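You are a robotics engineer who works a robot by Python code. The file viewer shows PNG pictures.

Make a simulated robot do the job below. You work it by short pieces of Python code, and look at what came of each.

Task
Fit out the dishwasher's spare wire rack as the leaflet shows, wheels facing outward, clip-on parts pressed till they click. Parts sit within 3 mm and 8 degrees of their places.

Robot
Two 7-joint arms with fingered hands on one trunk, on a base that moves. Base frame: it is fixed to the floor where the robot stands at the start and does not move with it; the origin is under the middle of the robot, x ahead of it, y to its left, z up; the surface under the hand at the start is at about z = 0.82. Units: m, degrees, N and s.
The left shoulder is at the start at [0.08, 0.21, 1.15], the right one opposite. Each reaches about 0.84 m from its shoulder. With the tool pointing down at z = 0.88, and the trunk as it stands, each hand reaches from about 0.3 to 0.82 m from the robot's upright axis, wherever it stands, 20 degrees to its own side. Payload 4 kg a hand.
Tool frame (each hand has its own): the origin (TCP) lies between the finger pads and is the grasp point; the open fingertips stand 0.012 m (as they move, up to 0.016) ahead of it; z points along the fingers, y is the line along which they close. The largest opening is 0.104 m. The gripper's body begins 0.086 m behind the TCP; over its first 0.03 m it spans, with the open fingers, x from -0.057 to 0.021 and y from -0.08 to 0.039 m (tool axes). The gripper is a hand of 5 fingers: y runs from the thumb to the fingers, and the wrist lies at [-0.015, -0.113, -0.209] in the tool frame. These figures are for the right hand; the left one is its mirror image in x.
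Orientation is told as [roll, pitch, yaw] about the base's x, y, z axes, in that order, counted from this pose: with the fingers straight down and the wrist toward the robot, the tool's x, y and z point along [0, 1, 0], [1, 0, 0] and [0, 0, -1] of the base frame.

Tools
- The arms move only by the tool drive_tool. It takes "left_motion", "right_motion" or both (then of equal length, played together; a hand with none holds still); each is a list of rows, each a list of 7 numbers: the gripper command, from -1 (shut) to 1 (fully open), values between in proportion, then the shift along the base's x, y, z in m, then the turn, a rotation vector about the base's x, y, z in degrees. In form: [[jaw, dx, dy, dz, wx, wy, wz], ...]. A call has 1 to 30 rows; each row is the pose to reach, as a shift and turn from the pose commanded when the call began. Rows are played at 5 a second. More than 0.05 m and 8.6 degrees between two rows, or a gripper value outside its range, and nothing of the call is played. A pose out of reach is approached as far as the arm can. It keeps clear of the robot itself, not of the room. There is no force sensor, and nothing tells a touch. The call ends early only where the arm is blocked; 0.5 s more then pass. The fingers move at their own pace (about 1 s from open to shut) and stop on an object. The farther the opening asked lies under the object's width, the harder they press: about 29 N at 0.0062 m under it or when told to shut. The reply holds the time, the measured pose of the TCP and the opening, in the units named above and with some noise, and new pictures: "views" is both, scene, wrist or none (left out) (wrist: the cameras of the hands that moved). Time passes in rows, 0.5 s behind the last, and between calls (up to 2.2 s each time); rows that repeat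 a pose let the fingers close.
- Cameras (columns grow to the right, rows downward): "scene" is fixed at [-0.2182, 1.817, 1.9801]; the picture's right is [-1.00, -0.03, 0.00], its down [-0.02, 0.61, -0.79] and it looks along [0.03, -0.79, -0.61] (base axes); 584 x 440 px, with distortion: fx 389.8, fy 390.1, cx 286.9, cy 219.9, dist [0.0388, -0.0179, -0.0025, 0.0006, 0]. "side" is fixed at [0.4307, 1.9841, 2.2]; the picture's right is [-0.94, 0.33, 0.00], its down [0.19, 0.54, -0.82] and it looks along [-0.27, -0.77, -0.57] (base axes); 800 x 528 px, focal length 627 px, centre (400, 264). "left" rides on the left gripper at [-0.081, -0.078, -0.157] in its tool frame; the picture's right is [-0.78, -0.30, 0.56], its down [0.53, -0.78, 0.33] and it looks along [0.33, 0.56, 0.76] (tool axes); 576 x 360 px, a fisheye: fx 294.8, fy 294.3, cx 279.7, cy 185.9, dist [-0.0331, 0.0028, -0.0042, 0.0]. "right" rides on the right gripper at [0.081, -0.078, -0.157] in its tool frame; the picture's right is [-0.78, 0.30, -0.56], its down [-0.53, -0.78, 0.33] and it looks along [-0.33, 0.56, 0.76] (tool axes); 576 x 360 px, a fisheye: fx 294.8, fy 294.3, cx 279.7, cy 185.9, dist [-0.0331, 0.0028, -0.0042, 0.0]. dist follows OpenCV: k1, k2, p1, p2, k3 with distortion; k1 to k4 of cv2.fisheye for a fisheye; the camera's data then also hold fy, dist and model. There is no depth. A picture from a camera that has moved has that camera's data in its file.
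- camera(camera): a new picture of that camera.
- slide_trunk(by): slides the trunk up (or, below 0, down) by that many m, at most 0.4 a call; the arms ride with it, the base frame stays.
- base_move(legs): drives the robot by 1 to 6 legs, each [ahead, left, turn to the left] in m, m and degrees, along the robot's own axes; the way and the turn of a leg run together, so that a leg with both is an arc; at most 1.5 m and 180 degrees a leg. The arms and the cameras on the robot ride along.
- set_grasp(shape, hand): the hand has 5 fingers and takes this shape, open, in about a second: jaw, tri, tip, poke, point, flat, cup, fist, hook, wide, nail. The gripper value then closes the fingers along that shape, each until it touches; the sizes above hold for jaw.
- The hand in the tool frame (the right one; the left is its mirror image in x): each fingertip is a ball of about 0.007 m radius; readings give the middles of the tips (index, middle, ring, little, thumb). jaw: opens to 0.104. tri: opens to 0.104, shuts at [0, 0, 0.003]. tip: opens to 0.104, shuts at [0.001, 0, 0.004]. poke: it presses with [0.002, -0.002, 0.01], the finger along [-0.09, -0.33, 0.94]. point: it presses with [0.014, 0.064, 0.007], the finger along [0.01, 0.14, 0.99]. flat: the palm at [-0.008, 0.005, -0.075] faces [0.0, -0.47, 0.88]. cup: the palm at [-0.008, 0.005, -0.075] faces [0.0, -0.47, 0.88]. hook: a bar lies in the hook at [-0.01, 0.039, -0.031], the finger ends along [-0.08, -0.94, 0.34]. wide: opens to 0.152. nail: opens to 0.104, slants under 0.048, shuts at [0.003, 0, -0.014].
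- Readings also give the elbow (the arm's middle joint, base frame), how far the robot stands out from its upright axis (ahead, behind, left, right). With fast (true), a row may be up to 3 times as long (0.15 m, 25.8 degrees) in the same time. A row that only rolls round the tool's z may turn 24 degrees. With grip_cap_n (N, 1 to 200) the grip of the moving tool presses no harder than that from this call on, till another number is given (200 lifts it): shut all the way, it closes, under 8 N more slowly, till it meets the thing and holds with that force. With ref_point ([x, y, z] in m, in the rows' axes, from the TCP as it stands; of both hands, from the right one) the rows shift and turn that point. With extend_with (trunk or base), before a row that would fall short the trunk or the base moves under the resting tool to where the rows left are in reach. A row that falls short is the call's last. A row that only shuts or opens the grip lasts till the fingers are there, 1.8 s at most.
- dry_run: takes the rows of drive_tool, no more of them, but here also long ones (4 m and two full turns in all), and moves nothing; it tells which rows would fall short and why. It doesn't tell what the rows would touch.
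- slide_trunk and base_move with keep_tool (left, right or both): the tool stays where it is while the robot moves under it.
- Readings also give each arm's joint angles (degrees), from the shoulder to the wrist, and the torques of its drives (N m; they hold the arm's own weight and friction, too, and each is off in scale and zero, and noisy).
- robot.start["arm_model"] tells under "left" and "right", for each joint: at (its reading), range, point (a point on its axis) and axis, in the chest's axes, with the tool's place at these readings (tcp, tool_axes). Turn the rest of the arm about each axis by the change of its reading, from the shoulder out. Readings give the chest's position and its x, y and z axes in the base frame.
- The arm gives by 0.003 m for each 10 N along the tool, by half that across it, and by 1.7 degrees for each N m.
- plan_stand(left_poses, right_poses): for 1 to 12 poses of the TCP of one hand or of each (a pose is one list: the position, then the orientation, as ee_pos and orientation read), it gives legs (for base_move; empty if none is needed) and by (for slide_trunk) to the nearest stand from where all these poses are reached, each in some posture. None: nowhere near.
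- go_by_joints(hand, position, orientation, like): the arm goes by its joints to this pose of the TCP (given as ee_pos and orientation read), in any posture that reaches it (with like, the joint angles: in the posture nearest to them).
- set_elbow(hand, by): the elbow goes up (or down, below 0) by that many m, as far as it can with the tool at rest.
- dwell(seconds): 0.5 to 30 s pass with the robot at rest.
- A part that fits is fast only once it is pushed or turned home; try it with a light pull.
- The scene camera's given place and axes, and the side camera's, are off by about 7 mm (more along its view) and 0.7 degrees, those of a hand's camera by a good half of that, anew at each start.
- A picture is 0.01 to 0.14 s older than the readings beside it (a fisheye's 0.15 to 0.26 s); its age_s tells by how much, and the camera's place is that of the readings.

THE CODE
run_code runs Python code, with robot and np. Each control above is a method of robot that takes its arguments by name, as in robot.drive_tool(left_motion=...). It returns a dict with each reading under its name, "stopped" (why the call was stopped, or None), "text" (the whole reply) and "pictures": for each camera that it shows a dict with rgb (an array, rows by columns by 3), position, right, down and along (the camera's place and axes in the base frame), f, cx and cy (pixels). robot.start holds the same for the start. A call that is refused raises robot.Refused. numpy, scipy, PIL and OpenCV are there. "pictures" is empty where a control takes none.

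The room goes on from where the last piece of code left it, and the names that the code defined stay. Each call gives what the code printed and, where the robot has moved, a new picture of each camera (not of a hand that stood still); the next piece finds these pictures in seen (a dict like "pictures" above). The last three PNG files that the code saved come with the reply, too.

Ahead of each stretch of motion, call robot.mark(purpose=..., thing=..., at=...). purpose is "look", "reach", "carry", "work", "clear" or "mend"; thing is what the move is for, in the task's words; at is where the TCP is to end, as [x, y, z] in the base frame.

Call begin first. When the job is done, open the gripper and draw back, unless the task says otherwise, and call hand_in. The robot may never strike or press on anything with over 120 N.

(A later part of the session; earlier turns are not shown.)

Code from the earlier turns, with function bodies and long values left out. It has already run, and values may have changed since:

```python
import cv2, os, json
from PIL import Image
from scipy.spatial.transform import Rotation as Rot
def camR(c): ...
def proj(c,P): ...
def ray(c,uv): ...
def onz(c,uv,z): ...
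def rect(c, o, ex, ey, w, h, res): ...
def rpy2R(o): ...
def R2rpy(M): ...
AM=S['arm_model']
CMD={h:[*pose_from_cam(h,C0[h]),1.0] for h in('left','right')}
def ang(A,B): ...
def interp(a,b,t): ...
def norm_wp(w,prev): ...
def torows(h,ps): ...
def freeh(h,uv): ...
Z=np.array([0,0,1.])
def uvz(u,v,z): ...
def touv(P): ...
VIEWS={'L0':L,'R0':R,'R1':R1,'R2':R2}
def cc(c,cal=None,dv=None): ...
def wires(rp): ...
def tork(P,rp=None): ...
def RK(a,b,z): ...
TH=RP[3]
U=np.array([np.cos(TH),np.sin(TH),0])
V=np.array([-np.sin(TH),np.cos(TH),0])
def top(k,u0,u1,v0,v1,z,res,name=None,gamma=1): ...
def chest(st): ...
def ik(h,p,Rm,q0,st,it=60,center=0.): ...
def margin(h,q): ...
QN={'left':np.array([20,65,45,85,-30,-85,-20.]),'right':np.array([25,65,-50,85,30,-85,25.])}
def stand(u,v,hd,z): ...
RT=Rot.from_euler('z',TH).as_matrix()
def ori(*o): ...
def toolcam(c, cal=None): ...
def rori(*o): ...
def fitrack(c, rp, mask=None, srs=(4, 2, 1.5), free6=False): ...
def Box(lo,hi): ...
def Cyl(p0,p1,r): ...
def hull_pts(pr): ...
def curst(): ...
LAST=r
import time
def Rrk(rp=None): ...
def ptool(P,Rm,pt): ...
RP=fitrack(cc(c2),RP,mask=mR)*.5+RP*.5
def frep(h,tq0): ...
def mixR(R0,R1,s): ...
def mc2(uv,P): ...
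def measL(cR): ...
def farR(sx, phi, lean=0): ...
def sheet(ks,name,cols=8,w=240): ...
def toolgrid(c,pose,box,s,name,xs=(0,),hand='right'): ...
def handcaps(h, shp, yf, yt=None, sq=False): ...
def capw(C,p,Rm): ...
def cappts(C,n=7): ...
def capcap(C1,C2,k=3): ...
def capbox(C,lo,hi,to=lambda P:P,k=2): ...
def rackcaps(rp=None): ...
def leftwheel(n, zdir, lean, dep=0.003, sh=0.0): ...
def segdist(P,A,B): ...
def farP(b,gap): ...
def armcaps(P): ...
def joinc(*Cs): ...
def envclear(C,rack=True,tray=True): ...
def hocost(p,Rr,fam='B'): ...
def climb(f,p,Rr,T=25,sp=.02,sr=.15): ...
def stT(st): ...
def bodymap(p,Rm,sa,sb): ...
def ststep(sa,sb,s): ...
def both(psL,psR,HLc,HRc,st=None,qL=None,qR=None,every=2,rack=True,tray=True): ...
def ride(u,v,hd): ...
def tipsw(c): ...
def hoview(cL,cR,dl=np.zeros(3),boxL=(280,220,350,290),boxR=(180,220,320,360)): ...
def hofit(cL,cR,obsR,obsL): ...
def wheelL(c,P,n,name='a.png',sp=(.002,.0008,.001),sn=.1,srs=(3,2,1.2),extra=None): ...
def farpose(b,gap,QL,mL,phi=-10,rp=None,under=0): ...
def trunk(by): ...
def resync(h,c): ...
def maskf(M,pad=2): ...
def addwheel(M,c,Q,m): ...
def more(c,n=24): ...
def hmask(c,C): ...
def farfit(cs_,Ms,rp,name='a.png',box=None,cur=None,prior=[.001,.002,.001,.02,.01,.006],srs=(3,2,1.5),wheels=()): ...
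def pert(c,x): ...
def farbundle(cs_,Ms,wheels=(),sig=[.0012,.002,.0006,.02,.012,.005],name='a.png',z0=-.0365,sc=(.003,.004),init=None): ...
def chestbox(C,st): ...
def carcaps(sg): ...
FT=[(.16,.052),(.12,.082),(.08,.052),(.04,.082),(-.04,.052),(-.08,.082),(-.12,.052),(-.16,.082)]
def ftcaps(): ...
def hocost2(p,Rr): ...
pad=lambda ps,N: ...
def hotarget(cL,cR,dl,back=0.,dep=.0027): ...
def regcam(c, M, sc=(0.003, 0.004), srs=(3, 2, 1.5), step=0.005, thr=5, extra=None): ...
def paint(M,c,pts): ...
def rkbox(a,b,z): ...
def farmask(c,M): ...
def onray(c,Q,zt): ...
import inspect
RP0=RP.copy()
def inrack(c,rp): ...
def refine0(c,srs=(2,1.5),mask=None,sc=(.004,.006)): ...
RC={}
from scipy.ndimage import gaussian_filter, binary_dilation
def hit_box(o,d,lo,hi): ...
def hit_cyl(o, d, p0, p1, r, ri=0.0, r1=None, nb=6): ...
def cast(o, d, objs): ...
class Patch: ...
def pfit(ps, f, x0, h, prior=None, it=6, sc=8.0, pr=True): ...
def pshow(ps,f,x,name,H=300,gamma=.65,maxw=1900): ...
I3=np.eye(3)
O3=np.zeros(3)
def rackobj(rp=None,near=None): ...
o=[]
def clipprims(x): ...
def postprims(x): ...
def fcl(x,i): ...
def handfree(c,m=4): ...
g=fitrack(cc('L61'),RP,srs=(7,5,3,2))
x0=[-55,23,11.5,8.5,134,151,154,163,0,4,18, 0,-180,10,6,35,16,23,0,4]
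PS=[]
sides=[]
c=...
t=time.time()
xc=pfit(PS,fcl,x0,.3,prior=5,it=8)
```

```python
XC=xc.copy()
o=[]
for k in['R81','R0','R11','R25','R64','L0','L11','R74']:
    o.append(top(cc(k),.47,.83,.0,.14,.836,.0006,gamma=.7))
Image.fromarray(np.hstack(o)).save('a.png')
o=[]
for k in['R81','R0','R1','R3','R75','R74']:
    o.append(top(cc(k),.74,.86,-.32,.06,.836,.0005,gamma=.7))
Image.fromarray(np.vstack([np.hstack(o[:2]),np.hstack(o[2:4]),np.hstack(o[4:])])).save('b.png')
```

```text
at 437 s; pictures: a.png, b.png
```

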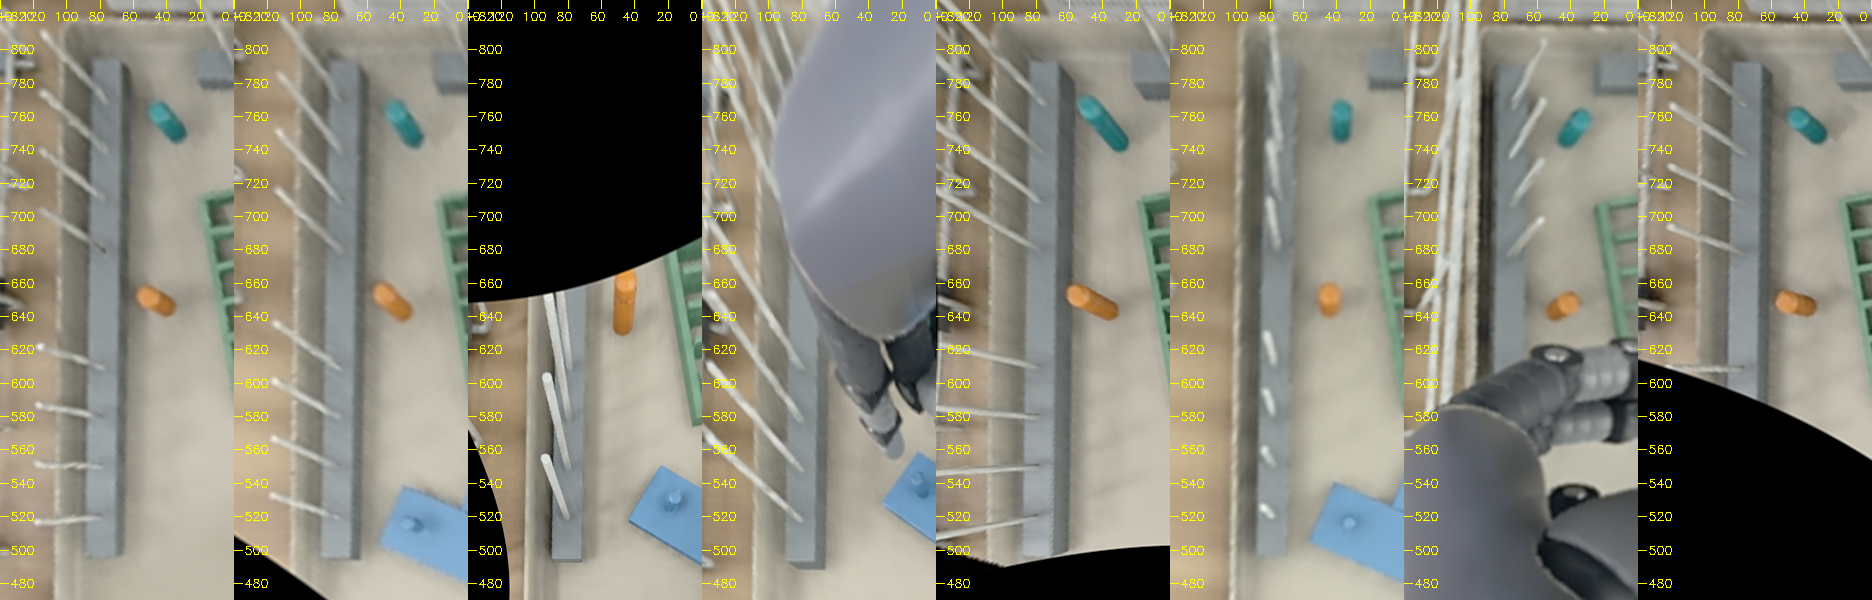

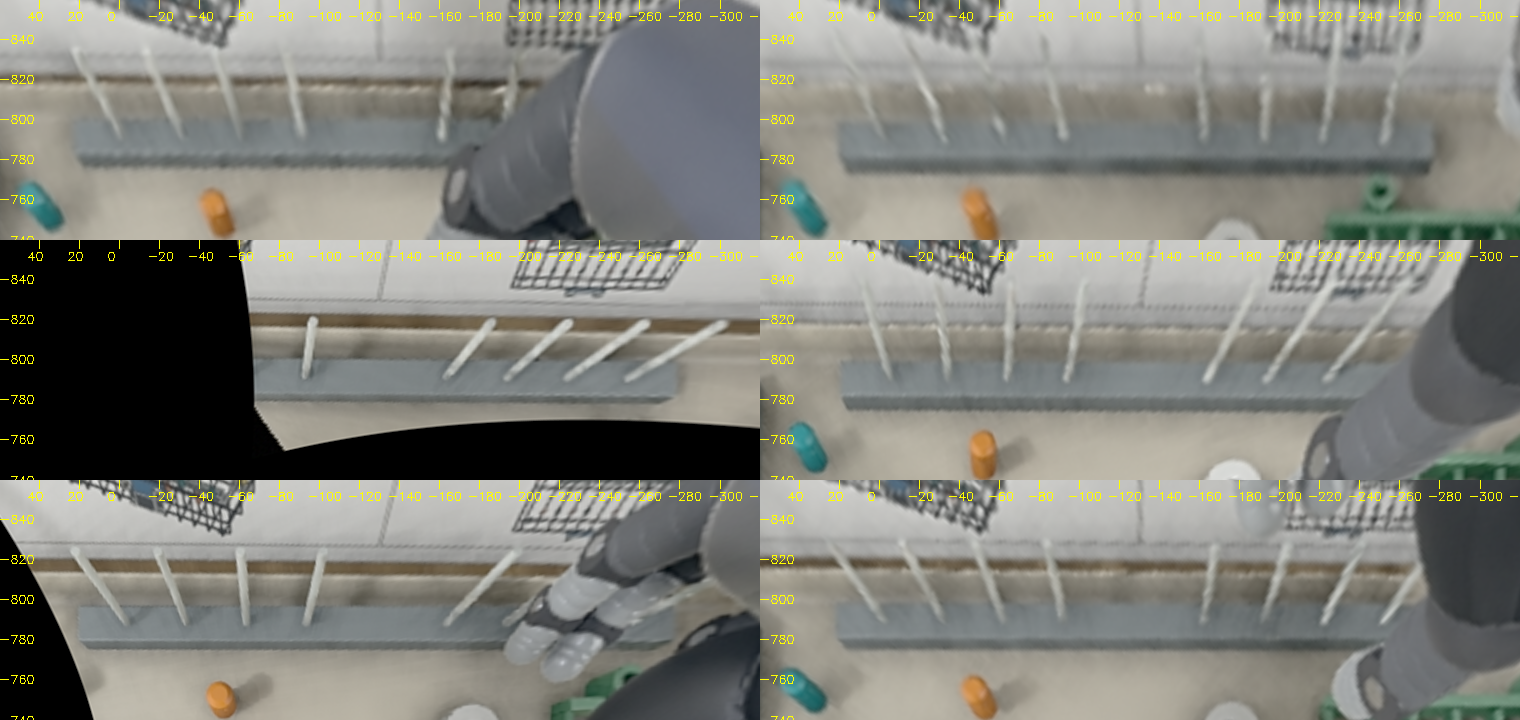

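```python
def pfit(ps,f,x0,h,prior=None,it=6,sc=8.,pr=True,own=None):
    # f(x,i): objects seen in patch i; own[j]: the patches that parameter j bears on (None: all)
    x=np.array(x0,float);h=np.broadcast_to(h,x.shape).astype(float);x00=x.copy();pv=np.broadcast_to(h*30 if prior is None else prior,x.shape).astype(float)
    R=lambda x:[p.res(f(x,i)) for i,p in enumerate(ps)]
    rho=lambda e,x:np.log1p((np.concatenate(e)/sc)**2).sum()/6+(((x-x00)/pv)**2).sum()
    for k in range(it):
        if k%2==0:
            for i,p in enumerate(ps):p.sel(f(x,i))
        E=R(x);Hh=np.diag(1/pv**2);g=(x-x00)/pv**2
        for i,(p,e) in enumerate(zip(ps,E)):
            if len(e)==0:continue
            J=np.zeros((len(e),len(x)))
            for j,d in enumerate(np.eye(len(x))):
                if own is None or own[j] is None or i in own[j]: J[:,j]=(p.res(f(x+h*d,i))-p.res(f(x-h*d,i)))/(2*h[j])
            w=1/(1+(e/sc)**2)/sc**2/6;Hh+=J.T@(J*w[:,None]);g+=J.T@(w*e)
        dx=-np.linalg.solve(Hh,g);c0=rho(E,x);cb,a=min((rho(R(x+dx*a),x+dx*a),a) for a in(.5,1.2,2.2,3.5))
        if cb>=c0:break
        x=x+dx*a
        if np.abs(dx*a/h).max()<.15:break
    if pr: print('pfit it',k,'rms %.1f'%np.sqrt(np.mean(np.concatenate(E)**2)),'x',np.round(x,2).tolist(),*(['sd',np.sqrt(np.diag(np.linalg.inv(Hh))).round(2).tolist()] if pr==2 else []))
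    return x
def rowprims(L=298,W=18,H=10,t0=35,dt=30,th=52,tr=1.8):
    # frame: x along the row, z up, origin under the middle
    B=[Box(np.array([-L/2+L*i/6,-W/2,0])*1e-3,np.array([-L/2+L*(i+1)/6,W/2,H])*1e-3) for i in range(6)]
    T=[Cyl(np.array([s*(t0+dt*i),0,H])*1e-3,np.array([s*(t0+dt*i),0,H+th])*1e-3,tr*1e-3) for s in(1,-1) for i in range(4)]
    return B,T
def Rz(d): return Rot.from_euler('z',d,degrees=True).as_matrix()
THd=np.degrees(TH)
rv=[('R81',0),('R0',0),('R11',0),('R64',0),('L0',0),('R74',0),('R8',0),('R81',1),('R0',1),('R1',1),('R3',1),('R75',1),('R74',1)];vk=sorted(set(k for k,_ in rv))
def frow(x,i):
    k,r=rv[i];B,T=rowprims(*x[:7]);u,v,yw=x[8+3*r:11+3*r];j=14+3*vk.index(k);p=uvz(u,v,x[7])*1e-3+x[j:j+3]*1e-3;Rm=Rz(THd+yw*.4+90*r)
    return [(1,B,p,Rm),(-2,T,p,Rm)]
x0=[298,18,11,35,30,52,1.8,824, 644,77.5,-1.5, 789.5,-129,0]+[0]*3*len(vk)
own=[None]*8+[[i for i,(k,r) in enumerate(rv) if r==rr] for rr in(0,0,0,1,1,1)]+[[i for i,(k,r) in enumerate(rv) if k==kk] for kk in vk for _ in range(3)]
PS=[Patch(cc(k),frow(x0,i),mask=handfree(VIEWS[k]),band=3,SS=3) for i,(k,r) in enumerate(rv)]
t=time.time();xr=pfit(PS,frow,x0,.4,prior=[5]*7+[1.5]+[5]*6+[1]*3*len(vk),it=6,own=own);print(time.time()-t,vk)
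pshow(PS,frow,xr,'a.png',H=250)
```

```text
Traceback (most recent call last):
  File "code241", line 35, in <module>
    PS=[Patch(cc(k),frow(x0,i),mask=handfree(VIEWS[k]),band=3,SS=3) for i,(k,r) in enumerate(rv)]
                    ~~~~^^^^^^
  File "code241", line 31, in frow
    k,r=rv[i];B,T=rowprims(*x[:7]);u,v,yw=x[8+3*r:11+3*r];j=14+3*vk.index(k);p=uvz(u,v,x[7])*1e-3+x[j:j+3]*1e-3;Rm=Rz(THd+yw*.4+90*r)
                                                                                                  ~~~~~~~~^~~~~
TypeError: can't multiply sequence by non-int of type 'float'
at 437 s; pictures: none, as the robot has not moved
```

```python
x0=np.array(x0,float)
PS=[Patch(cc(k),frow(x0,i),mask=handfree(VIEWS[k]),band=3,SS=3) for i,(k,r) in enumerate(rv)]
t=time.time();xr=pfit(PS,frow,x0,.4,prior=[5]*7+[1.5]+[5]*6+[1]*3*len(vk),it=6,own=own);print(time.time()-t,vk)
pshow(PS,frow,xr,'a.png',H=250)
```

```text
pfit it 5 rms 9.5 x [299.55, 17.94, 10.38, 34.98, 30.07, 54.71, 1.71, 824.09, 645.12, 77.45, -2.6, 791.74, -126.87, -0.39, 1.66, -0.77, 0.05, 0.2, 0.27, -0.52, 0.19, -2.03, -0.32, 0.22, 1.26, -0.27, 0.09, -1.88, -1.04, -0.27, 1.79, -0.25, -1.53, 0.7, 0.36, -2.8, -0.56, -0.18, 0.49, 0.41, 1.37, 0.19, 1.1, 0.84]
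190.61188101768494 ['L0', 'R0', 'R1', 'R11', 'R3', 'R64', 'R74', 'R75', 'R8', 'R81']
at 437 s; pictures: a.png
```

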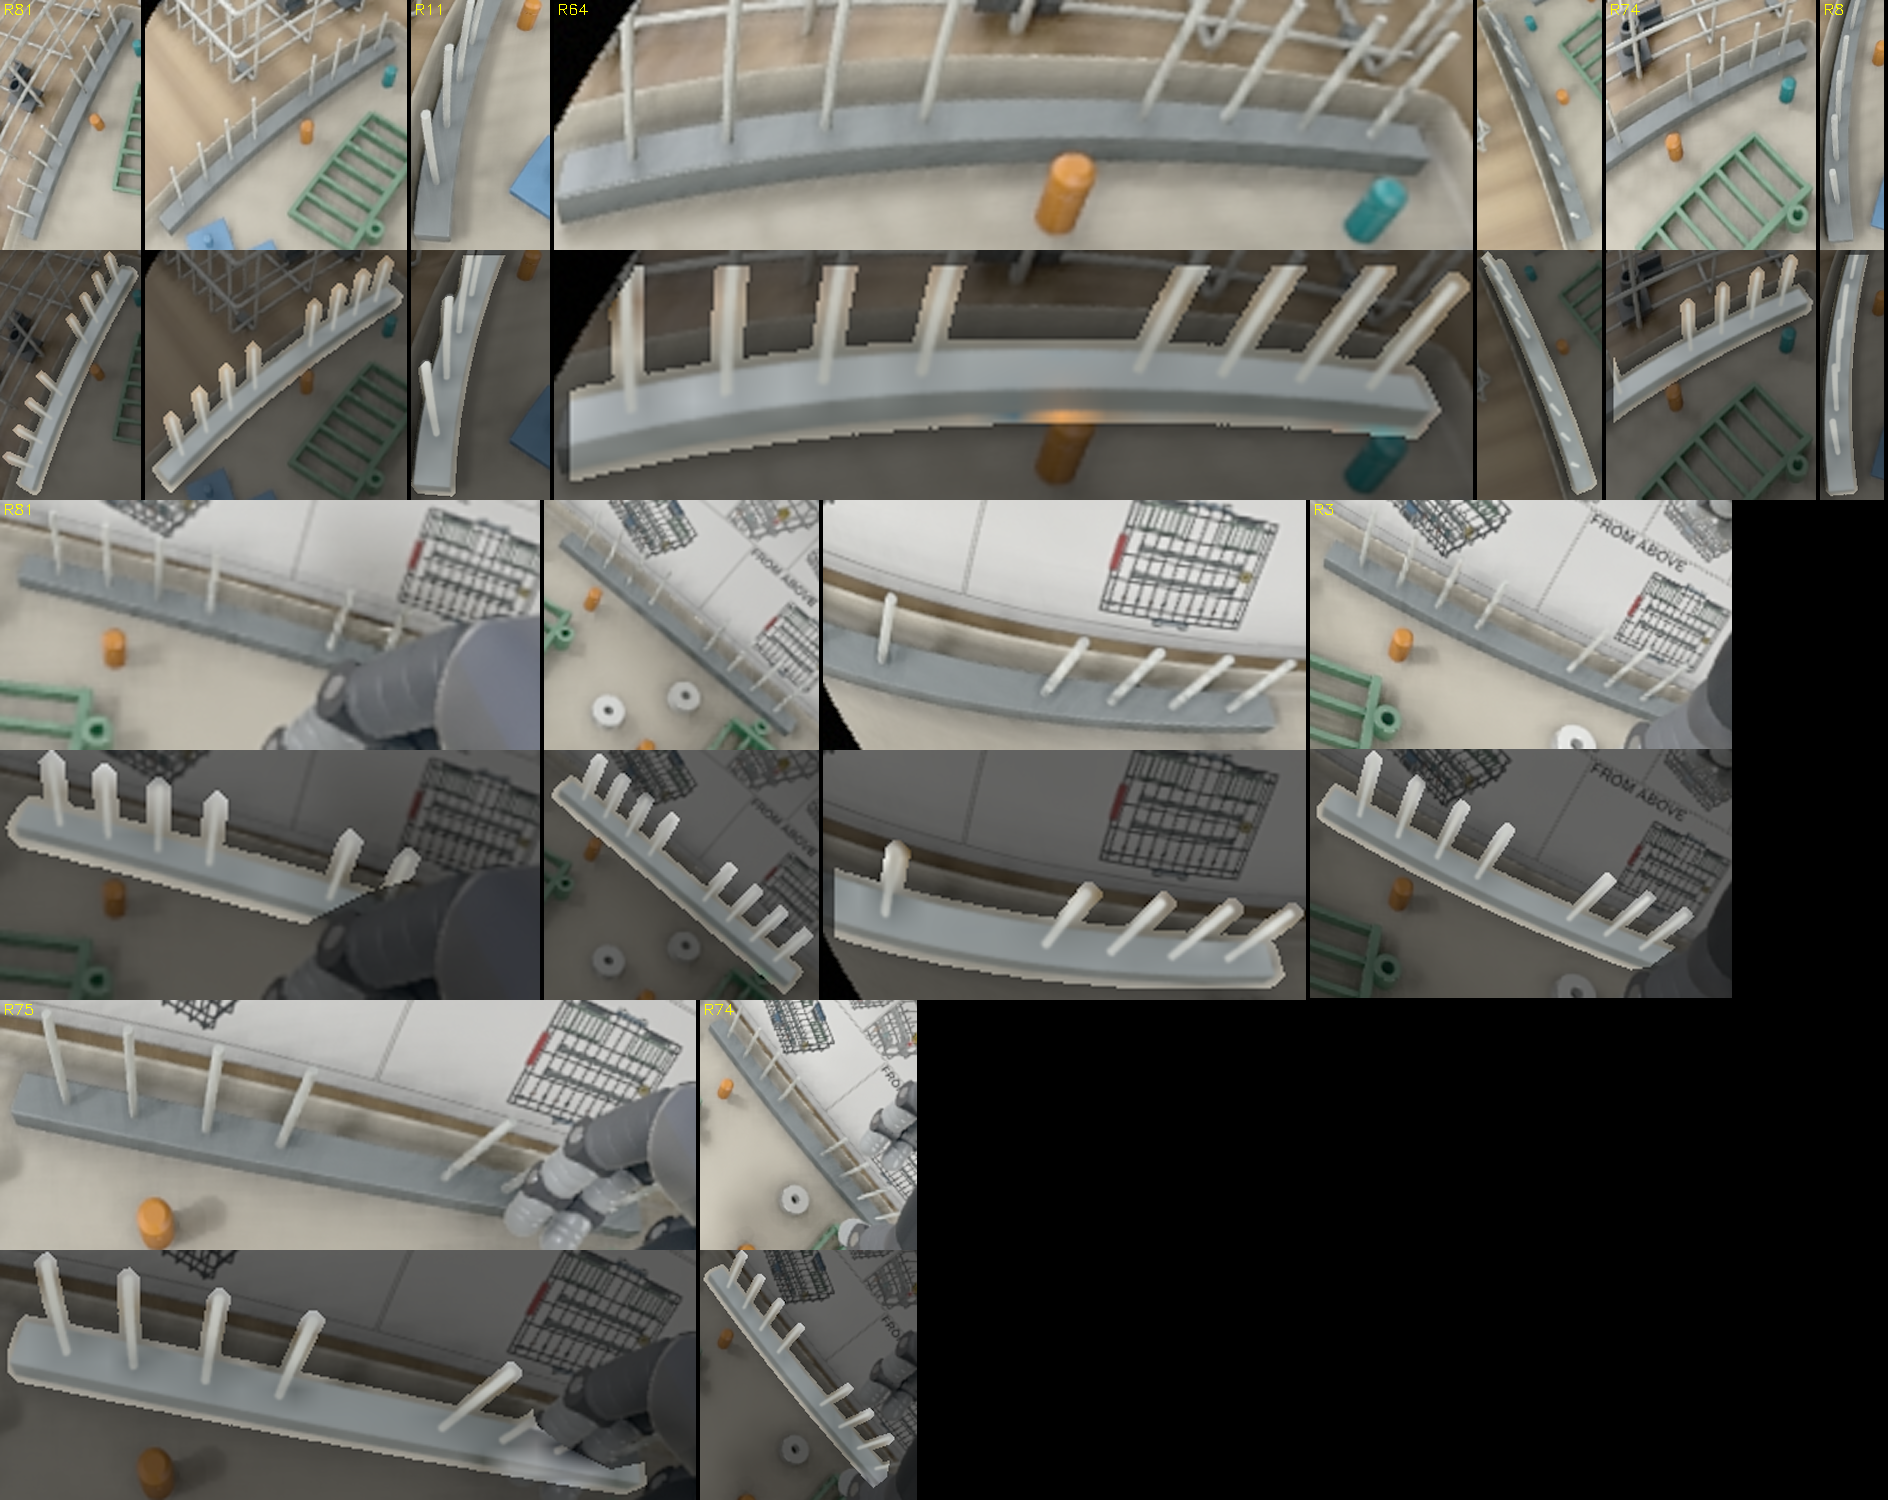

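```python
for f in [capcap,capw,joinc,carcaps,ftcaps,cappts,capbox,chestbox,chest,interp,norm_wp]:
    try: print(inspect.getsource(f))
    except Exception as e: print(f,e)
print(FT,QN,AM['right']['range'])
print(LAST['left_joint angles'],LAST['right_joint angles'],curst(),LAST['text'][:1500])
```

```text
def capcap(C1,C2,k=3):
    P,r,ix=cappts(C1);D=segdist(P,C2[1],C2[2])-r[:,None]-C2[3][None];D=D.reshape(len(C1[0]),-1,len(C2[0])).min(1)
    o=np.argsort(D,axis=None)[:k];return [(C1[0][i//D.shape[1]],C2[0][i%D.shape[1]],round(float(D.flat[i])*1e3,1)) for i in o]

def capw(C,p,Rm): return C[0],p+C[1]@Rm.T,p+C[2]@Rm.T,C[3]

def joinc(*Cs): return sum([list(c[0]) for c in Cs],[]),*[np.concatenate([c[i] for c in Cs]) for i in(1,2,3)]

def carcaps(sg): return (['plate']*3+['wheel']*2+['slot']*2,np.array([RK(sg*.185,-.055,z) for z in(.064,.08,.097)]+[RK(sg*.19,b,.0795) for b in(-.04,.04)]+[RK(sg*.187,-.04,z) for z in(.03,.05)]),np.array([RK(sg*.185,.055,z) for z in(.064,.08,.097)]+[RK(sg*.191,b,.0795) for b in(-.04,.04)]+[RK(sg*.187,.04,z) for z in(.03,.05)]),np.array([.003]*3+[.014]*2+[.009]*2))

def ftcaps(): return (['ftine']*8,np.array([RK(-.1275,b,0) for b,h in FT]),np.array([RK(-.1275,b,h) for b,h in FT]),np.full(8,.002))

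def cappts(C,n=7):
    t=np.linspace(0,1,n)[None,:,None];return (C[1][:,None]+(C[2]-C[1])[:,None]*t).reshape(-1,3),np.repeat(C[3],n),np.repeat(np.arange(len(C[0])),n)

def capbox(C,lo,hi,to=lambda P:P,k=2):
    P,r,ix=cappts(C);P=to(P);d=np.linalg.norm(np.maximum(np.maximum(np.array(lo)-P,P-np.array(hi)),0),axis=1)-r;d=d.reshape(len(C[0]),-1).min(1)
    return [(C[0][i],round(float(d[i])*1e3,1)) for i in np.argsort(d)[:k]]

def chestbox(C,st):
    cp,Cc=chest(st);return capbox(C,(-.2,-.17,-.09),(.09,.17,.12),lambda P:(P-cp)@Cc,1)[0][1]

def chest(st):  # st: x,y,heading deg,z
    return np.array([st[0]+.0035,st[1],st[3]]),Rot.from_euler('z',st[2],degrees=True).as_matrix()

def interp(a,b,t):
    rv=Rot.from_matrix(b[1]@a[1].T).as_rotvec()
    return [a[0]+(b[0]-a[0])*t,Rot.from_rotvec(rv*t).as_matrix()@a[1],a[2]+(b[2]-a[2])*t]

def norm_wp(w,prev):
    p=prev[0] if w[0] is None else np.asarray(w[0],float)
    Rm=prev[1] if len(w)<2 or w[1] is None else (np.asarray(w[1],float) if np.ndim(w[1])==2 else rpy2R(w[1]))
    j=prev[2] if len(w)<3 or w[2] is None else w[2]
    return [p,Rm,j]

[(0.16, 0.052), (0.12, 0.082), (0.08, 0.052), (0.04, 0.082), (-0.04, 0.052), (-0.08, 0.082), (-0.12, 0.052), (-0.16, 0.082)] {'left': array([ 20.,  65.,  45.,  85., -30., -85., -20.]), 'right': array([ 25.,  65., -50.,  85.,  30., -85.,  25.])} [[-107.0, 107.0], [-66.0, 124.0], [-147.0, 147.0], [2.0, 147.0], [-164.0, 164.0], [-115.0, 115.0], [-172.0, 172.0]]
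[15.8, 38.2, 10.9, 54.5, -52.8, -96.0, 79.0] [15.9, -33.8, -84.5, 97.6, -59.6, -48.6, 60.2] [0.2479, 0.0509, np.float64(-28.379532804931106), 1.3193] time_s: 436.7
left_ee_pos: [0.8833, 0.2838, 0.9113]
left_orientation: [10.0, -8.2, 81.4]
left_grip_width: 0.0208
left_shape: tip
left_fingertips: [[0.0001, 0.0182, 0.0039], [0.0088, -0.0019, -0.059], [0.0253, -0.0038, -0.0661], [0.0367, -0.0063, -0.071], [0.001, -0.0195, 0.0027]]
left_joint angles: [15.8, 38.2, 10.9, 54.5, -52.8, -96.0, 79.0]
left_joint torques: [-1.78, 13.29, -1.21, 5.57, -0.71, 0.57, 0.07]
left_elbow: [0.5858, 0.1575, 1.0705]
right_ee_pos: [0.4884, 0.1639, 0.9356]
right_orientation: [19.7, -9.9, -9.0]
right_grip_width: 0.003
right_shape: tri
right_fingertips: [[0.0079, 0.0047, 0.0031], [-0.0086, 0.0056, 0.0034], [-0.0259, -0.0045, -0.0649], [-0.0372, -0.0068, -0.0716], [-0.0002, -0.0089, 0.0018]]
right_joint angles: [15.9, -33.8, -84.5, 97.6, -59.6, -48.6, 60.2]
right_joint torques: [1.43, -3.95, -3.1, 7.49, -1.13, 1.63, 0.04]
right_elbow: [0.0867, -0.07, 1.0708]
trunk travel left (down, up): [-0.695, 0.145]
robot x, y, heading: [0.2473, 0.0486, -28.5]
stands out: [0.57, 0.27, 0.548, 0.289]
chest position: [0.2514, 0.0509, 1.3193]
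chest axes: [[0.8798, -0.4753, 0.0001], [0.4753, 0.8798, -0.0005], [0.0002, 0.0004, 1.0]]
at 437 s; pictures: none, as the robot has not moved
```

```python
def rowcaps(p,Rm,nm='row'):
    A=[[-.145,0,.005]]+[[s*(.035+.03*i),0,.01] for s in(1,-1) for i in range(4)];B=[[.145,0,.005]]+[[s*(.035+.03*i),0,.0635] for s in(1,-1) for i in range(4)]
    return [nm]+[nm+'tine']*8,p+np.array(A)@Rm.T,p+np.array(B)@Rm.T,np.array([.009]+[.0018]*8)
def rowsin(): return joinc(*[rowcaps(RK(a,0,.0027),Rrk()@Rz(90)) for a in(-.055,.025)])
def sub(C,keep): ix=[i for i in range(len(C[0])) if keep(i)];return [C[0][i] for i in ix],C[1][ix],C[2][ix],C[3][ix]
def lean(yaw,pitch=0,roll=0): 
    # hand turned by yaw (rack axes); pitch>0 leans the wrist back (fingers point forward), roll about the closing line
    return Rrk()@Rz(yaw)@rpy2R([roll,-pitch,0])
PB=np.array([0,0,.0035])
for b,h in FT:
    k=[x[0] for x in FT].index(b)
    others=sub(ftcaps(),lambda i:i!=k);others=(others[0],others[1],others[2],np.array([.006 if (hh<.06 or h>.06) else .002 for bb,hh in FT if bb!=b]))
    E=joinc(rackcaps(),carcaps(-1),others,rowsin());line=[]
    for yaw in(0,20,40,60,75,90,110):
        Rm=lean(yaw);p=ptool(RK(-.1275,b,h),Rm,PB);line.append(min(capcap(capw(handcaps('right','tip',y),p,Rm),E,1)[0][2] for y in(13,17)))
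    print(b,h,line)
for yaw in(20,45,70,90):
  for pit in(-20,-10,0,10,20):
    out=[]
    for rol in(-20,-10,0,10,20):
        m=[]
        for k,(b,h) in enumerate(FT):
            if h>.06:continue
            E=joinc(rackcaps(),carcaps(-1),sub(ftcaps(),lambda i:i!=k),rowsin());Rm=lean(yaw,pit,rol);p=ptool(RK(-.1275,b,h),Rm,PB);m.append(capcap(capw(handcaps('right','tip',17),p,Rm),E,1)[0][2])
        out.append(min(m))
    print(yaw,pit,out)
```

```text
0.16 0.052 [-11.2, -8.4, -0.9, 6.9, -1.3, -4.9, 3.8]
0.12 0.082 [5.2, 7.4, 13.0, 21.4, 23.4, 22.7, 23.9]
0.08 0.052 [-11.2, -8.4, -0.9, 6.9, -1.3, -4.9, -2.7]
0.04 0.082 [5.2, 7.4, 13.0, 21.4, 24.8, 24.2, 25.3]
-0.04 0.052 [-11.2, -8.4, -0.9, 6.9, -1.3, -4.9, 3.8]
-0.08 0.082 [5.2, 7.4, 13.0, 21.4, 23.4, 22.7, 23.9]
-0.12 0.052 [-11.2, -8.4, -0.9, 6.9, -1.3, -4.9, -2.7]
-0.16 0.082 [5.2, 7.4, 13.0, 17.4, 14.6, 13.9, 16.2]
20 -20 [-8.0, 4.1, 14.7, 16.3, 13.2]
20 -10 [-4.1, 0.0, 3.2, 5.4, 7.0]
20 0 [-15.4, -11.5, -8.4, -5.7, -2.9]
20 10 [-15.4, -15.6, -15.1, -12.3, -11.8]
20 20 [-21.1, -18.5, -14.1, -17.5, -16.9]
45 -20 [-11.4, -4.3, 2.8, 10.7, 6.5]
45 -10 [-3.1, 4.0, 10.5, 10.5, 4.8]
45 0 [-12.1, -5.1, 1.7, 8.2, 4.5]
45 10 [-18.1, -10.8, -6.1, 0.6, 6.7]
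45 20 [-14.8, -16.8, -11.7, -2.3, 5.3]
70 -20 [-10.8, -6.8, -2.8, 1.0, 3.3]
70 -10 [-6.9, -7.0, -0.8, 1.8, -0.7]
70 0 [-1.1, 0.2, 1.3, -3.9, -7.7]
70 10 [-5.6, 3.9, 0.4, -5.2, -10.6]
70 20 [-10.6, 0.2, 0.6, -4.1, -8.6]
90 -20 [-10.7, -6.3, -6.9, -8.1, -8.4]
90 -10 [-6.5, -3.7, -4.6, -5.2, -0.5]
90 0 [-0.1, -3.9, -4.9, -2.3, 1.4]
90 10 [-2.7, -7.4, -10.1, -4.9, -0.7]
90 20 [-3.7, -8.2, -10.2, -6.0, -1.9]
at 437 s; pictures: none, as the robot has not moved
```

```python
OR=[(.648,.041),(.750,-.052),(.664,-.178),(.795,-.348)];TE=[(.754,.035),(.698,-.376),(.445,-.23),(.450,-.305)]
PO={'row1':[(uvz(.645,.0775,.88),ori(0,0,-1)),(uvz(.645,.0775,1.02),ori(0,0,-1))],'row2':[(uvz(.792,-.127,.88),ori(0,0,90)),(uvz(.77,-.1,1.0),ori(0,0,90))],
'put':[(RK(a,0,z),rori(0,0,90)) for a in(-.055,.025) for z in(.06,.19)],
'caps':[(RK(-.1275,b,z),lean(55)) for b in(.16,-.16) for z in(.055,.15)],
'pick':[(uvz(*OR[3],.846),ori(0,0,0)),(uvz(*TE[1],.846),ori(0,0,-10)),(uvz(*TE[0],.846),ori(0,0,60)),(uvz(*TE[2],.846),ori(0,0,30)),(uvz(*TE[3],.846),ori(0,0,10))]}
res=[]
for u,v,hd,z in[(u,v,hd,z) for u in(.2,.26) for v in(0.05,.12,.19) for hd in(10,25) for z in(1.2,1.32)]:
    st=stand(u,v,hd,z);o={}
    for k,ps in PO.items():
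        mm=[]
        for p,Rm in ps:
            q,e,P=ik('right',p,Rm,np.array([30,20,-50,80,0,-70,40.]),st,60,.3);mm.append(min(margin('right',q),(q[3]-15)) if e<.001 else -e*1e3)
        o[k]=np.round(mm).astype(int).tolist()
    res.append((min(min(x) for x in o.values()),u,v,hd,z,o))
res.sort(key=lambda x:-x[0])
for r in res[:14]:print(r)
```

```text
(16, 0.2, 0.05, 25, 1.2, {'row1': [16, 22], 'row2': [27, 25], 'put': [47, 40, 49, 40], 'caps': [29, 34, 23, 18], 'pick': [35, 28, 36, 21, 25]})
(15, 0.2, 0.12, 10, 1.32, {'row1': [45, 15], 'row2': [15, 28], 'put': [53, 47, 35, 48], 'caps': [22, 36, 38, 25], 'pick': [30, 45, 53, 21, 21]})
(14, 0.26, 0.05, 25, 1.2, {'row1': [19, 15], 'row2': [22, 22], 'put': [45, 39, 48, 40], 'caps': [33, 34, 19, 14], 'pick': [28, 23, 28, 16, 21]})
(14, 0.26, 0.12, 10, 1.32, {'row1': [37, 14], 'row2': [31, 29], 'put': [58, 45, 50, 47], 'caps': [28, 41, 33, 19], 'pick': [44, 46, 47, 30, 15]})
(12, 0.26, 0.05, 10, 1.2, {'row1': [12, 15], 'row2': [31, 29], 'put': [50, 40, 47, 41], 'caps': [13, 19, 23, 23], 'pick': [36, 29, 41, 17, 23]})
(11, 0.2, 0.05, 25, 1.32, {'row1': [42, 11], 'row2': [31, 28], 'put': [53, 46, 39, 48], 'caps': [11, 27, 38, 25], 'pick': [44, 47, 50, 27, 33]})
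(11, 0.2, 0.12, 25, 1.32, {'row1': [35, 17], 'row2': [27, 24], 'put': [55, 42, 53, 45], 'caps': [40, 42, 30, 15], 'pick': [34, 42, 42, 30, 11]})
(10, 0.26, 0.12, 10, 1.2, {'row1': [21, 15], 'row2': [27, 25], 'put': [46, 40, 48, 40], 'caps': [43, 33, 16, 10], 'pick': [37, 29, 36, 20, 23]})
(8, 0.26, 0.05, 25, 1.32, {'row1': [36, 8], 'row2': [24, 21], 'put': [59, 44, 51, 47], 'caps': [16, 31, 35, 22], 'pick': [46, 45, 45, 22, 28]})
(8, 0.26, 0.12, 25, 1.32, {'row1': [29, 8], 'row2': [21, 15], 'put': [52, 40, 55, 43], 'caps': [43, 37, 27, 11], 'pick': [40, 41, 37, 25, 28]})
(4, 0.2, 0.05, 10, 1.2, {'row1': [16, 21], 'row2': [30, 26], 'put': [50, 41, 32, 36], 'caps': [4, 12, 28, 29], 'pick': [43, 34, 46, 17, 14]})
(3, 0.26, 0.19, 25, 1.32, {'row1': [25, 3], 'row2': [19, 11], 'put': [42, 32, 47, 39], 'caps': [45, 30, 17, 3], 'pick': [28, 34, 29, 23, 23]})
(1, 0.2, 0.19, 25, 1.32, {'row1': [32, 13], 'row2': [13, 20], 'put': [46, 39, 51, 42], 'caps': [50, 36, 25, 8], 'pick': [12, 33, 36, 1, 10]})
(1, 0.26, 0.19, 10, 1.32, {'row1': [32, 12], 'row2': [27, 25], 'put': [51, 41, 55, 44], 'caps': [51, 38, 26, 10], 'pick': [28, 41, 40, 1, 9]})
at 437 s; pictures: none, as the robot has not moved
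```

```python
ST1=stand(.23,.11,12,1.31);st=ST1
def camat(h,p,Rm):
    c=toolcam('L90' if h=='left' else 'R91');o=dict(c);o['position']=p+Rm@c['position'];o['right'],o['down'],o['along']=camR(c)@Rm.T;return o
def infree(h,c,P):
    uv=proj(c,P);return np.minimum.reduce([freeh(h,uv),uv[:,0],575-uv[:,0],uv[:,1],359-uv[:,1]])
PT=np.array([RK(a,b,.013) for a in(-.055,.025) for b in(-.15,.15)]+[RK(-.1275,b,h+.01) for b,h in FT]+[RK(0,-.18,.05)])
RPOS=[]
for p,Rm in PO['put']+PO['caps']:
    q,e,P=ik('right',p,Rm,np.array([30,20,-50,80,0,-70,40.]),st,60,.3);RPOS.append(joinc(armcaps(P),capw(handcaps('right','tip',45),p,Rm)))
RALL=joinc(*RPOS,*[rowcaps(RK(a,0,z),Rrk()@Rz(90)) for a in(-.055,.025) for z in(.07,.13)]);HL=handcaps('left','tip',25)
def occl(cp,P,C):
    return min((segdist(cp+(p-cp)*np.linspace(0,.93,20)[:,None],C[1],C[2])-C[3]).min() for p in P)
def fobs(p,Rm):
    c=camat('left',p,Rm);fr=infree('left',c,PT).min();q,e,P=ik('left',p,Rm,QN['left'],st,40,.3);C=joinc(armcaps(P),capw(HL,p,Rm))
    cl=capcap(C,RALL,1)[0][2];ev=envclear(C)[0];d=np.linalg.norm(c['position']-PT[0]);oc=min(occl(c['position'],PT[[0]],RPOS[0]),occl(c['position'],PT[[2]],RPOS[2]))*1e3;m=margin('left',q);cb=chestbox(capw(HL,p,Rm),st)
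    cost=d*100+max(0,18-fr)*.5+max(0,45-cl)*.5+max(0,40-ev)*.5+max(0,12-oc)*.6+max(0,25-m)*.3+e*3000+max(0,60-cb)*.3+ang(Rm,ori(0,0,-20))*.03+max(0,.2-tork(c['position'])[2])*100
    return cost,dict(fr=round(fr),cl=cl,ev=ev,d=round(d,3),oc=round(oc),m=round(m),cam=(tork(c['position'])*1e3).round(),q=q.round(),cb=cb)
for p0,R0 in[(RK(-.12,.33,.12),ori(0,0,-30)),(RK(-.2,.3,.15),ori(-20,-20,-10))]:
    c_,inf,p,Rm=climb(fobs,p0,R0,T=30);print(round(c_,1),inf,touv(p).round(3),np.round(R2rpy(RT.T@Rm)));globals().setdefault('OBS',[]).append((p,Rm))
```

```text
58.4 {'fr': 20, 'cl': 45.0, 'ev': 56, 'd': np.float64(0.532), 'oc': 26, 'm': 11, 'cam': array([-199.,  248.,  335.]), 'q': array([  71.,   40.,  -32.,   78.,   63., -104.,  -56.]), 'cb': 328.5} [0.55  0.615 1.001] [-10.   4.  12.]
56.4 {'fr': 18, 'cl': 45.0, 'ev': 49, 'd': np.float64(0.525), 'oc': 13, 'm': 14, 'cam': array([-149.,  247.,  343.]), 'q': array([  67.,   52.,  -48.,   68.,   76., -101.,  -61.]), 'cb': 354.3} [0.592 0.588 1.005] [ 15.  17. -21.]
at 437 s; pictures: none, as the robot has not moved
```

```python
PT=np.array([RK(a,b,.013) for a in(-.055,.025) for b in(-.15,.15)]+[RK(a,-.125,.08) for a in(-.055,.025)])
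RP2=[]
for p,Rm in PO['put']+PO['row1']:
    q,e,P=ik('right',p,Rm,np.array([30,20,-50,80,0,-70,40.]),st,60,.3);RP2.append(joinc(armcaps(P),capw(handcaps('right','tip',45),p,Rm)))
RALL=joinc(*RP2,*[rowcaps(RK(a,0,z),Rrk()@Rz(90)) for a in(-.055,.025) for z in(.07,.13)])
OBS=[]
for p0,R0 in[(RK(-.24,.15,.12),ori(0,0,-10)),(RK(-.2,.15,.17),ori(0,-20,-30)),(RK(-.24,.1,.12),ori(-20,0,-40))]:
    c_,inf,p,Rm=climb(fobs,p0,R0,T=25);print(round(c_,1),inf,touv(p).round(3),np.round(R2rpy(RT.T@Rm)));OBS.append((p,Rm))
```

```text
36.8 {'fr': 20, 'cl': 46.1, 'ev': 40, 'd': np.float64(0.347), 'oc': 82, 'm': 25, 'cam': array([-308.,   -7.,  201.]), 'q': array([  21.,  -41.,   21.,  122.,   99.,  -57., -119.]), 'cb': 164.6} [0.513 0.417 1.012] [ 24. -45.  18.]
51.3 {'fr': 20, 'cl': 45.9, 'ev': 46, 'd': np.float64(0.457), 'oc': 50, 'm': 10, 'cam': array([-248.,  112.,  333.]), 'q': array([  97.,   33.,  -75.,  106.,   84., -103.,  -51.]), 'cb': 193.6} [0.494 0.417 1.005] [25. 18. 11.]
49.9 {'fr': 19, 'cl': 49.9, 'ev': 45, 'd': np.float64(0.466), 'oc': 66, 'm': 19, 'cam': array([-316.,   97.,  310.]), 'q': array([  -0.,   81.,  128.,  109.,  -95.,  -94., -149.]), 'cb': 165.7} [0.331 0.396 0.96 ] [30. 21. 16.]
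at 437 s; pictures: none, as the robot has not moved
```

```python
PT=np.array([RK(a,b,.013) for a in(-.055,.025) for b in(-.15,.15)]+[RK(-.1275,b,h+.01) for b,h in FT]+[RK(0,-.18,.05)])
RALL=joinc(*RPOS,*[rowcaps(RK(a,0,z),Rrk()@Rz(90)) for a in(-.055,.025) for z in(.07,.13)])
for p,o in[((.55,.615,1.0),(-10,4,12)),((.56,.61,.99),(-5,0,10)),((.56,.62,.98),(-10,-5,10)),((.55,.63,.98),(-15,-10,15)),((.57,.62,.99),(-10,-10,0))]:
    print(p,o,fobs(uvz(*p),ori(*o))[1])
o=[]
for k in['L3','L4','R91','L61']:
    o.append(rect(RC[k],np.array([-.09,.218,.15]),np.array([1,0,0]),np.array([0,0,-1]),.18,.12,.0003))
Image.fromarray((255*(np.clip(np.vstack([np.hstack(o[:2]),np.hstack(o[2:])]),0,255)/255)**.7).astype(np.uint8)).save('a.png')
```

```text
(0.55, 0.615, 1.0) (-10, 4, 12) {'fr': -28, 'cl': 39.4, 'ev': 59, 'd': np.float64(0.625), 'oc': 15, 'm': 0, 'cam': array([-180.,  405.,  272.]), 'q': array([  61.,   69., -111.,   18.,  164., -115.,  -84.]), 'cb': 455.9}
(0.56, 0.61, 0.99) (-5, 0, 10) {'fr': -17, 'cl': 35.5, 'ev': 51, 'd': np.float64(0.612), 'oc': 14, 'm': 0, 'cam': array([-170.,  393.,  272.]), 'q': array([  57.,   70., -114.,   14.,  164., -115.,  -91.]), 'cb': 462.1}
(0.56, 0.62, 0.98) (-10, -5, 10) {'fr': -10, 'cl': 19.8, 'ev': 50, 'd': np.float64(0.619), 'oc': 15, 'm': 0, 'cam': array([-180.,  410.,  244.]), 'q': array([  50.,   65., -109.,    2.,  164., -115.,  -96.]), 'cb': 471.7}
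(0.55, 0.63, 0.98) (-15, -10, 15) {'fr': -7, 'cl': 52.5, 'ev': 59, 'd': np.float64(0.626), 'oc': 20, 'm': 0, 'cam': array([-210.,  418.,  226.]), 'q': array([  63.,   66., -107.,   17.,  164., -115.,  -97.]), 'cb': 472.3}
(0.57, 0.62, 0.99) (-10, -10, 0) {'fr': -20, 'cl': 14.7, 'ev': 59, 'd': np.float64(0.627), 'oc': 10, 'm': 0, 'cam': array([-153.,  422.,  249.]), 'q': array([  46.,   66., -113.,    2.,  164., -115., -103.]), 'cb': 468.7}
at 437 s; pictures: a.png
```

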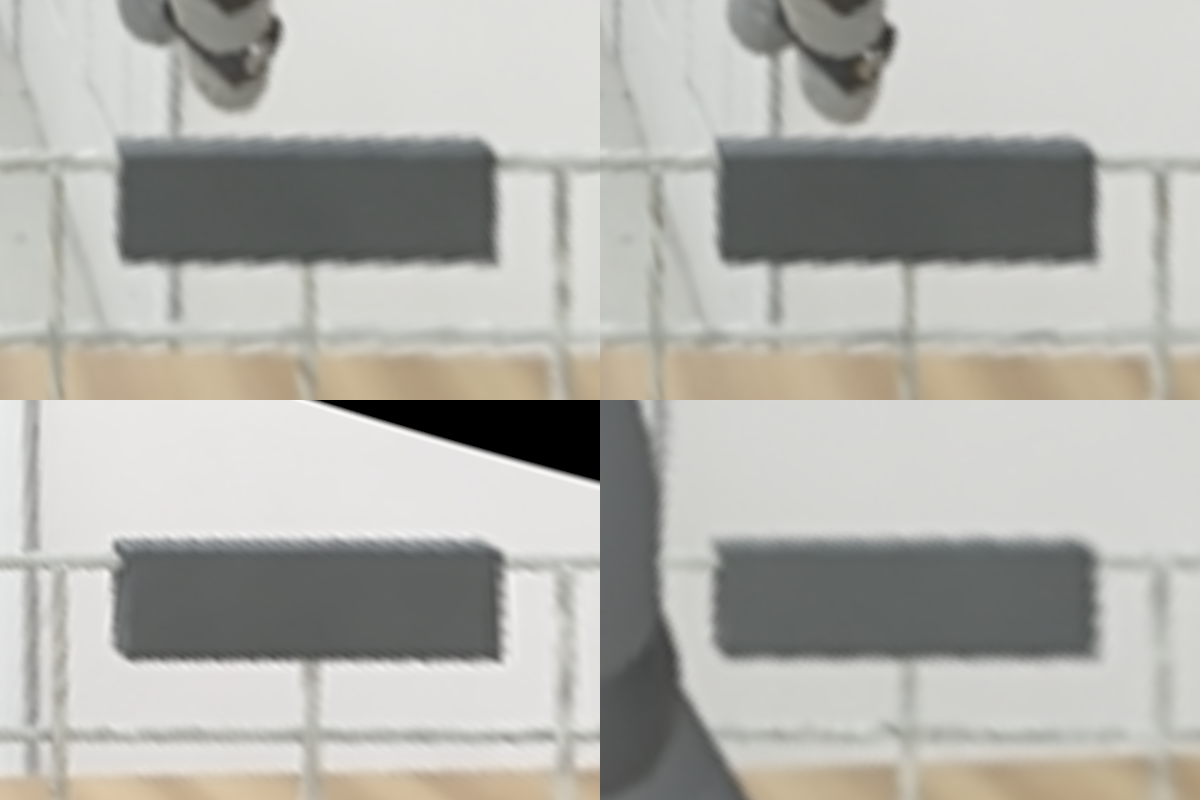

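```python
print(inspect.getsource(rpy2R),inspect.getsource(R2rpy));print(R0)
import types,dis
def gl(f):
    s=set()
    def w(co):
        for i in dis.get_instructions(co):
            if i.opname=='LOAD_GLOBAL':s.add(i.argval)
        for k in co.co_consts:
            if isinstance(k,types.CodeType):w(k)
    w(f.__code__);return s
G=globals();use={}
for n,f in list(G.items()):
    if isinstance(f,types.FunctionType) and f.__globals__ is G:
        for g_ in gl(f):
            if g_ in G and not callable(G[g_]) and not isinstance(G[g_],types.ModuleType): use.setdefault(g_,[]).append(n)
print({k:v[:4] for k,v in use.items()})
```

```text
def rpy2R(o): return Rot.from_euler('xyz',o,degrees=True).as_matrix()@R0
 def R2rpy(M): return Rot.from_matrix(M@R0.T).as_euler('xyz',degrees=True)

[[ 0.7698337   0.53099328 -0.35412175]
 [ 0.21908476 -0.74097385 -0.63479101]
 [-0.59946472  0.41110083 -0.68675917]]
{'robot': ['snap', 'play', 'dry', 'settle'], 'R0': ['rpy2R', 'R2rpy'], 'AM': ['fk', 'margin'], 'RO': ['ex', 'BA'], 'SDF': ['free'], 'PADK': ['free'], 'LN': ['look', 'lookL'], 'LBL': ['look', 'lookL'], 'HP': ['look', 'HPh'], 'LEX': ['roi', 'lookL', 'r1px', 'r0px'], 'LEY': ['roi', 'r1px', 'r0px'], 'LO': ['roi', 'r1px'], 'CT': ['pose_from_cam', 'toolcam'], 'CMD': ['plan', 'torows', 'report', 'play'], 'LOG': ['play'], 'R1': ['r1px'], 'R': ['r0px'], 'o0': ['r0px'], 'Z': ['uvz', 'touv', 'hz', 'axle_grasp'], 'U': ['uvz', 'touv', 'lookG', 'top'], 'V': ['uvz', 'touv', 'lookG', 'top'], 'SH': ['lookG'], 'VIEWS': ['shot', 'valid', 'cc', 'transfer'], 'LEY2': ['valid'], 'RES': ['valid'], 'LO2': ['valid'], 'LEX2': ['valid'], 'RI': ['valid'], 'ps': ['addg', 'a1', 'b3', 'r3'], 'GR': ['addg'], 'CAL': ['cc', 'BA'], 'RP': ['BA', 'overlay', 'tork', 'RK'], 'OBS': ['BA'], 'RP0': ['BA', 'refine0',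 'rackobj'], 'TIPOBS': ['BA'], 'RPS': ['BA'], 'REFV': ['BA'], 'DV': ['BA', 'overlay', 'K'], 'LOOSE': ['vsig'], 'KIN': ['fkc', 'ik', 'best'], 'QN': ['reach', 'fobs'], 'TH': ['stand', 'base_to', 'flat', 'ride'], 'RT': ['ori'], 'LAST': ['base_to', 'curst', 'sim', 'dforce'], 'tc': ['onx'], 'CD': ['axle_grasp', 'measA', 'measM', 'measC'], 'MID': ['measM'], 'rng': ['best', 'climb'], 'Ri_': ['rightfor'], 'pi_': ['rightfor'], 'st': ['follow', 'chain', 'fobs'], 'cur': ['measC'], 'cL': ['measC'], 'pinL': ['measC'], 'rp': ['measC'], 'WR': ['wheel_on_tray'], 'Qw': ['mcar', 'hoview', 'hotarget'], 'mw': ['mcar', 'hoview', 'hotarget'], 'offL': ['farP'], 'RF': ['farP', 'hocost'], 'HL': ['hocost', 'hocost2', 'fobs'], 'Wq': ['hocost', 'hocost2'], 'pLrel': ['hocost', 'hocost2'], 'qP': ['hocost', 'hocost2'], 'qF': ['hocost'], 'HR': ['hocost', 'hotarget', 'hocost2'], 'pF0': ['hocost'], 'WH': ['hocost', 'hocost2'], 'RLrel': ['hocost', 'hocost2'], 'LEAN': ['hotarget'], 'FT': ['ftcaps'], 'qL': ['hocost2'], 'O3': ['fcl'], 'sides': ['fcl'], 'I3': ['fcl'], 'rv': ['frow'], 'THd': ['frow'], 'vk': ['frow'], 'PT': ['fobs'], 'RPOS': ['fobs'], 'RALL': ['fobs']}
at 437 s; pictures: none, as the robot has not moved
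```

```python
import copy
def rpy2R(o): return Rot.from_euler('xyz',o,degrees=True).as_matrix()@np.array([[0,1,0],[1,0,0],[0,0,-1.]])
def R2rpy(M): return Rot.from_matrix(M@np.array([[0,1,0],[1,0,0],[0,0,-1.]])).as_euler('xyz',degrees=True)
print(R2rpy(CMD['left'][1]),LAST['left_orientation'],Z,U,V,RT,TH)
KEEP={k:G[k] for k in['Z','U','V','RT','TH','CT','CAL','KIN','AM','SDF','PADK','VIEWS','CMD','LOG','I3','O3','RP0','FT','rng','THd','Rot','pad','jaw','plan','go','top','tri','ray','proj','cc','crop','rel','grip','stand','ik','sim','ang','frame','world','lean','sub','cast','rect','free','chest','shot','snap','margin','ori','trunk','ride','shape']}
def guard():
    for k,v in KEEP.items():
        if G[k] is not v: raise RuntimeError('overwritten: '+k)
_torows=torows
def torows(h,ps): guard();return _torows(h,ps)
OB=[]
for pa,Ra in[(RK(-.12,.3,.15),ori(-10,0,-20)),(RK(-.2,.25,.15),ori(-20,-20,-30)),(uvz(.55,.615,1.0),ori(-20,10,-20))]:
    c_,inf,p,Rm=climb(fobs,pa,Ra,T=25);print(round(c_,1),inf,touv(p).round(3),np.round(R2rpy(RT.T@Rm)));OB.append((p,Rm))
```

```text
[ 9.86455874 -8.04992757 81.26408885] [10.0, -8.2, 81.4] [0. 0. 1.] [ 0.9941366  -0.10813147  0.        ] [0.10813147 0.9941366  0.        ] [[ 0.9941366   0.10813147  0.        ]
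 [-0.10813147  0.9941366  -0.        ]
 [-0.          0.          1.        ]] -0.10834330116200565
57.8 {'fr': 20, 'cl': 45.0, 'ev': 65, 'd': np.float64(0.536), 'oc': 20, 'm': 12, 'cam': array([-178.,  239.,  360.]), 'q': array([  75.,   45.,  -43.,   81.,   65., -103.,  -41.]), 'cb': 327.4} [0.543 0.613 1.014] [-14.   6. -17.]
59.2 {'fr': 21, 'cl': 44.0, 'ev': 41, 'd': np.float64(0.523), 'oc': 47, 'm': 5, 'cam': array([-291.,  219.,  300.]), 'q': array([  74.,   23.,  -12.,   92.,   58., -110.,  -68.]), 'cb': 277.9} [0.484 0.605 0.986] [ -6. -12. -17.]
57.7 {'fr': 20, 'cl': 45.6, 'ev': 43, 'd': np.float64(0.53), 'oc': 16, 'm': 11, 'cam': array([-159.,  253.,  341.]), 'q': array([  69.,   46.,  -39.,   71.,   63., -104.,  -46.]), 'cb': 351.9} [0.553 0.613 0.99 ] [-18.   8. -21.]
at 437 s; pictures: none, as the robot has not moved
```

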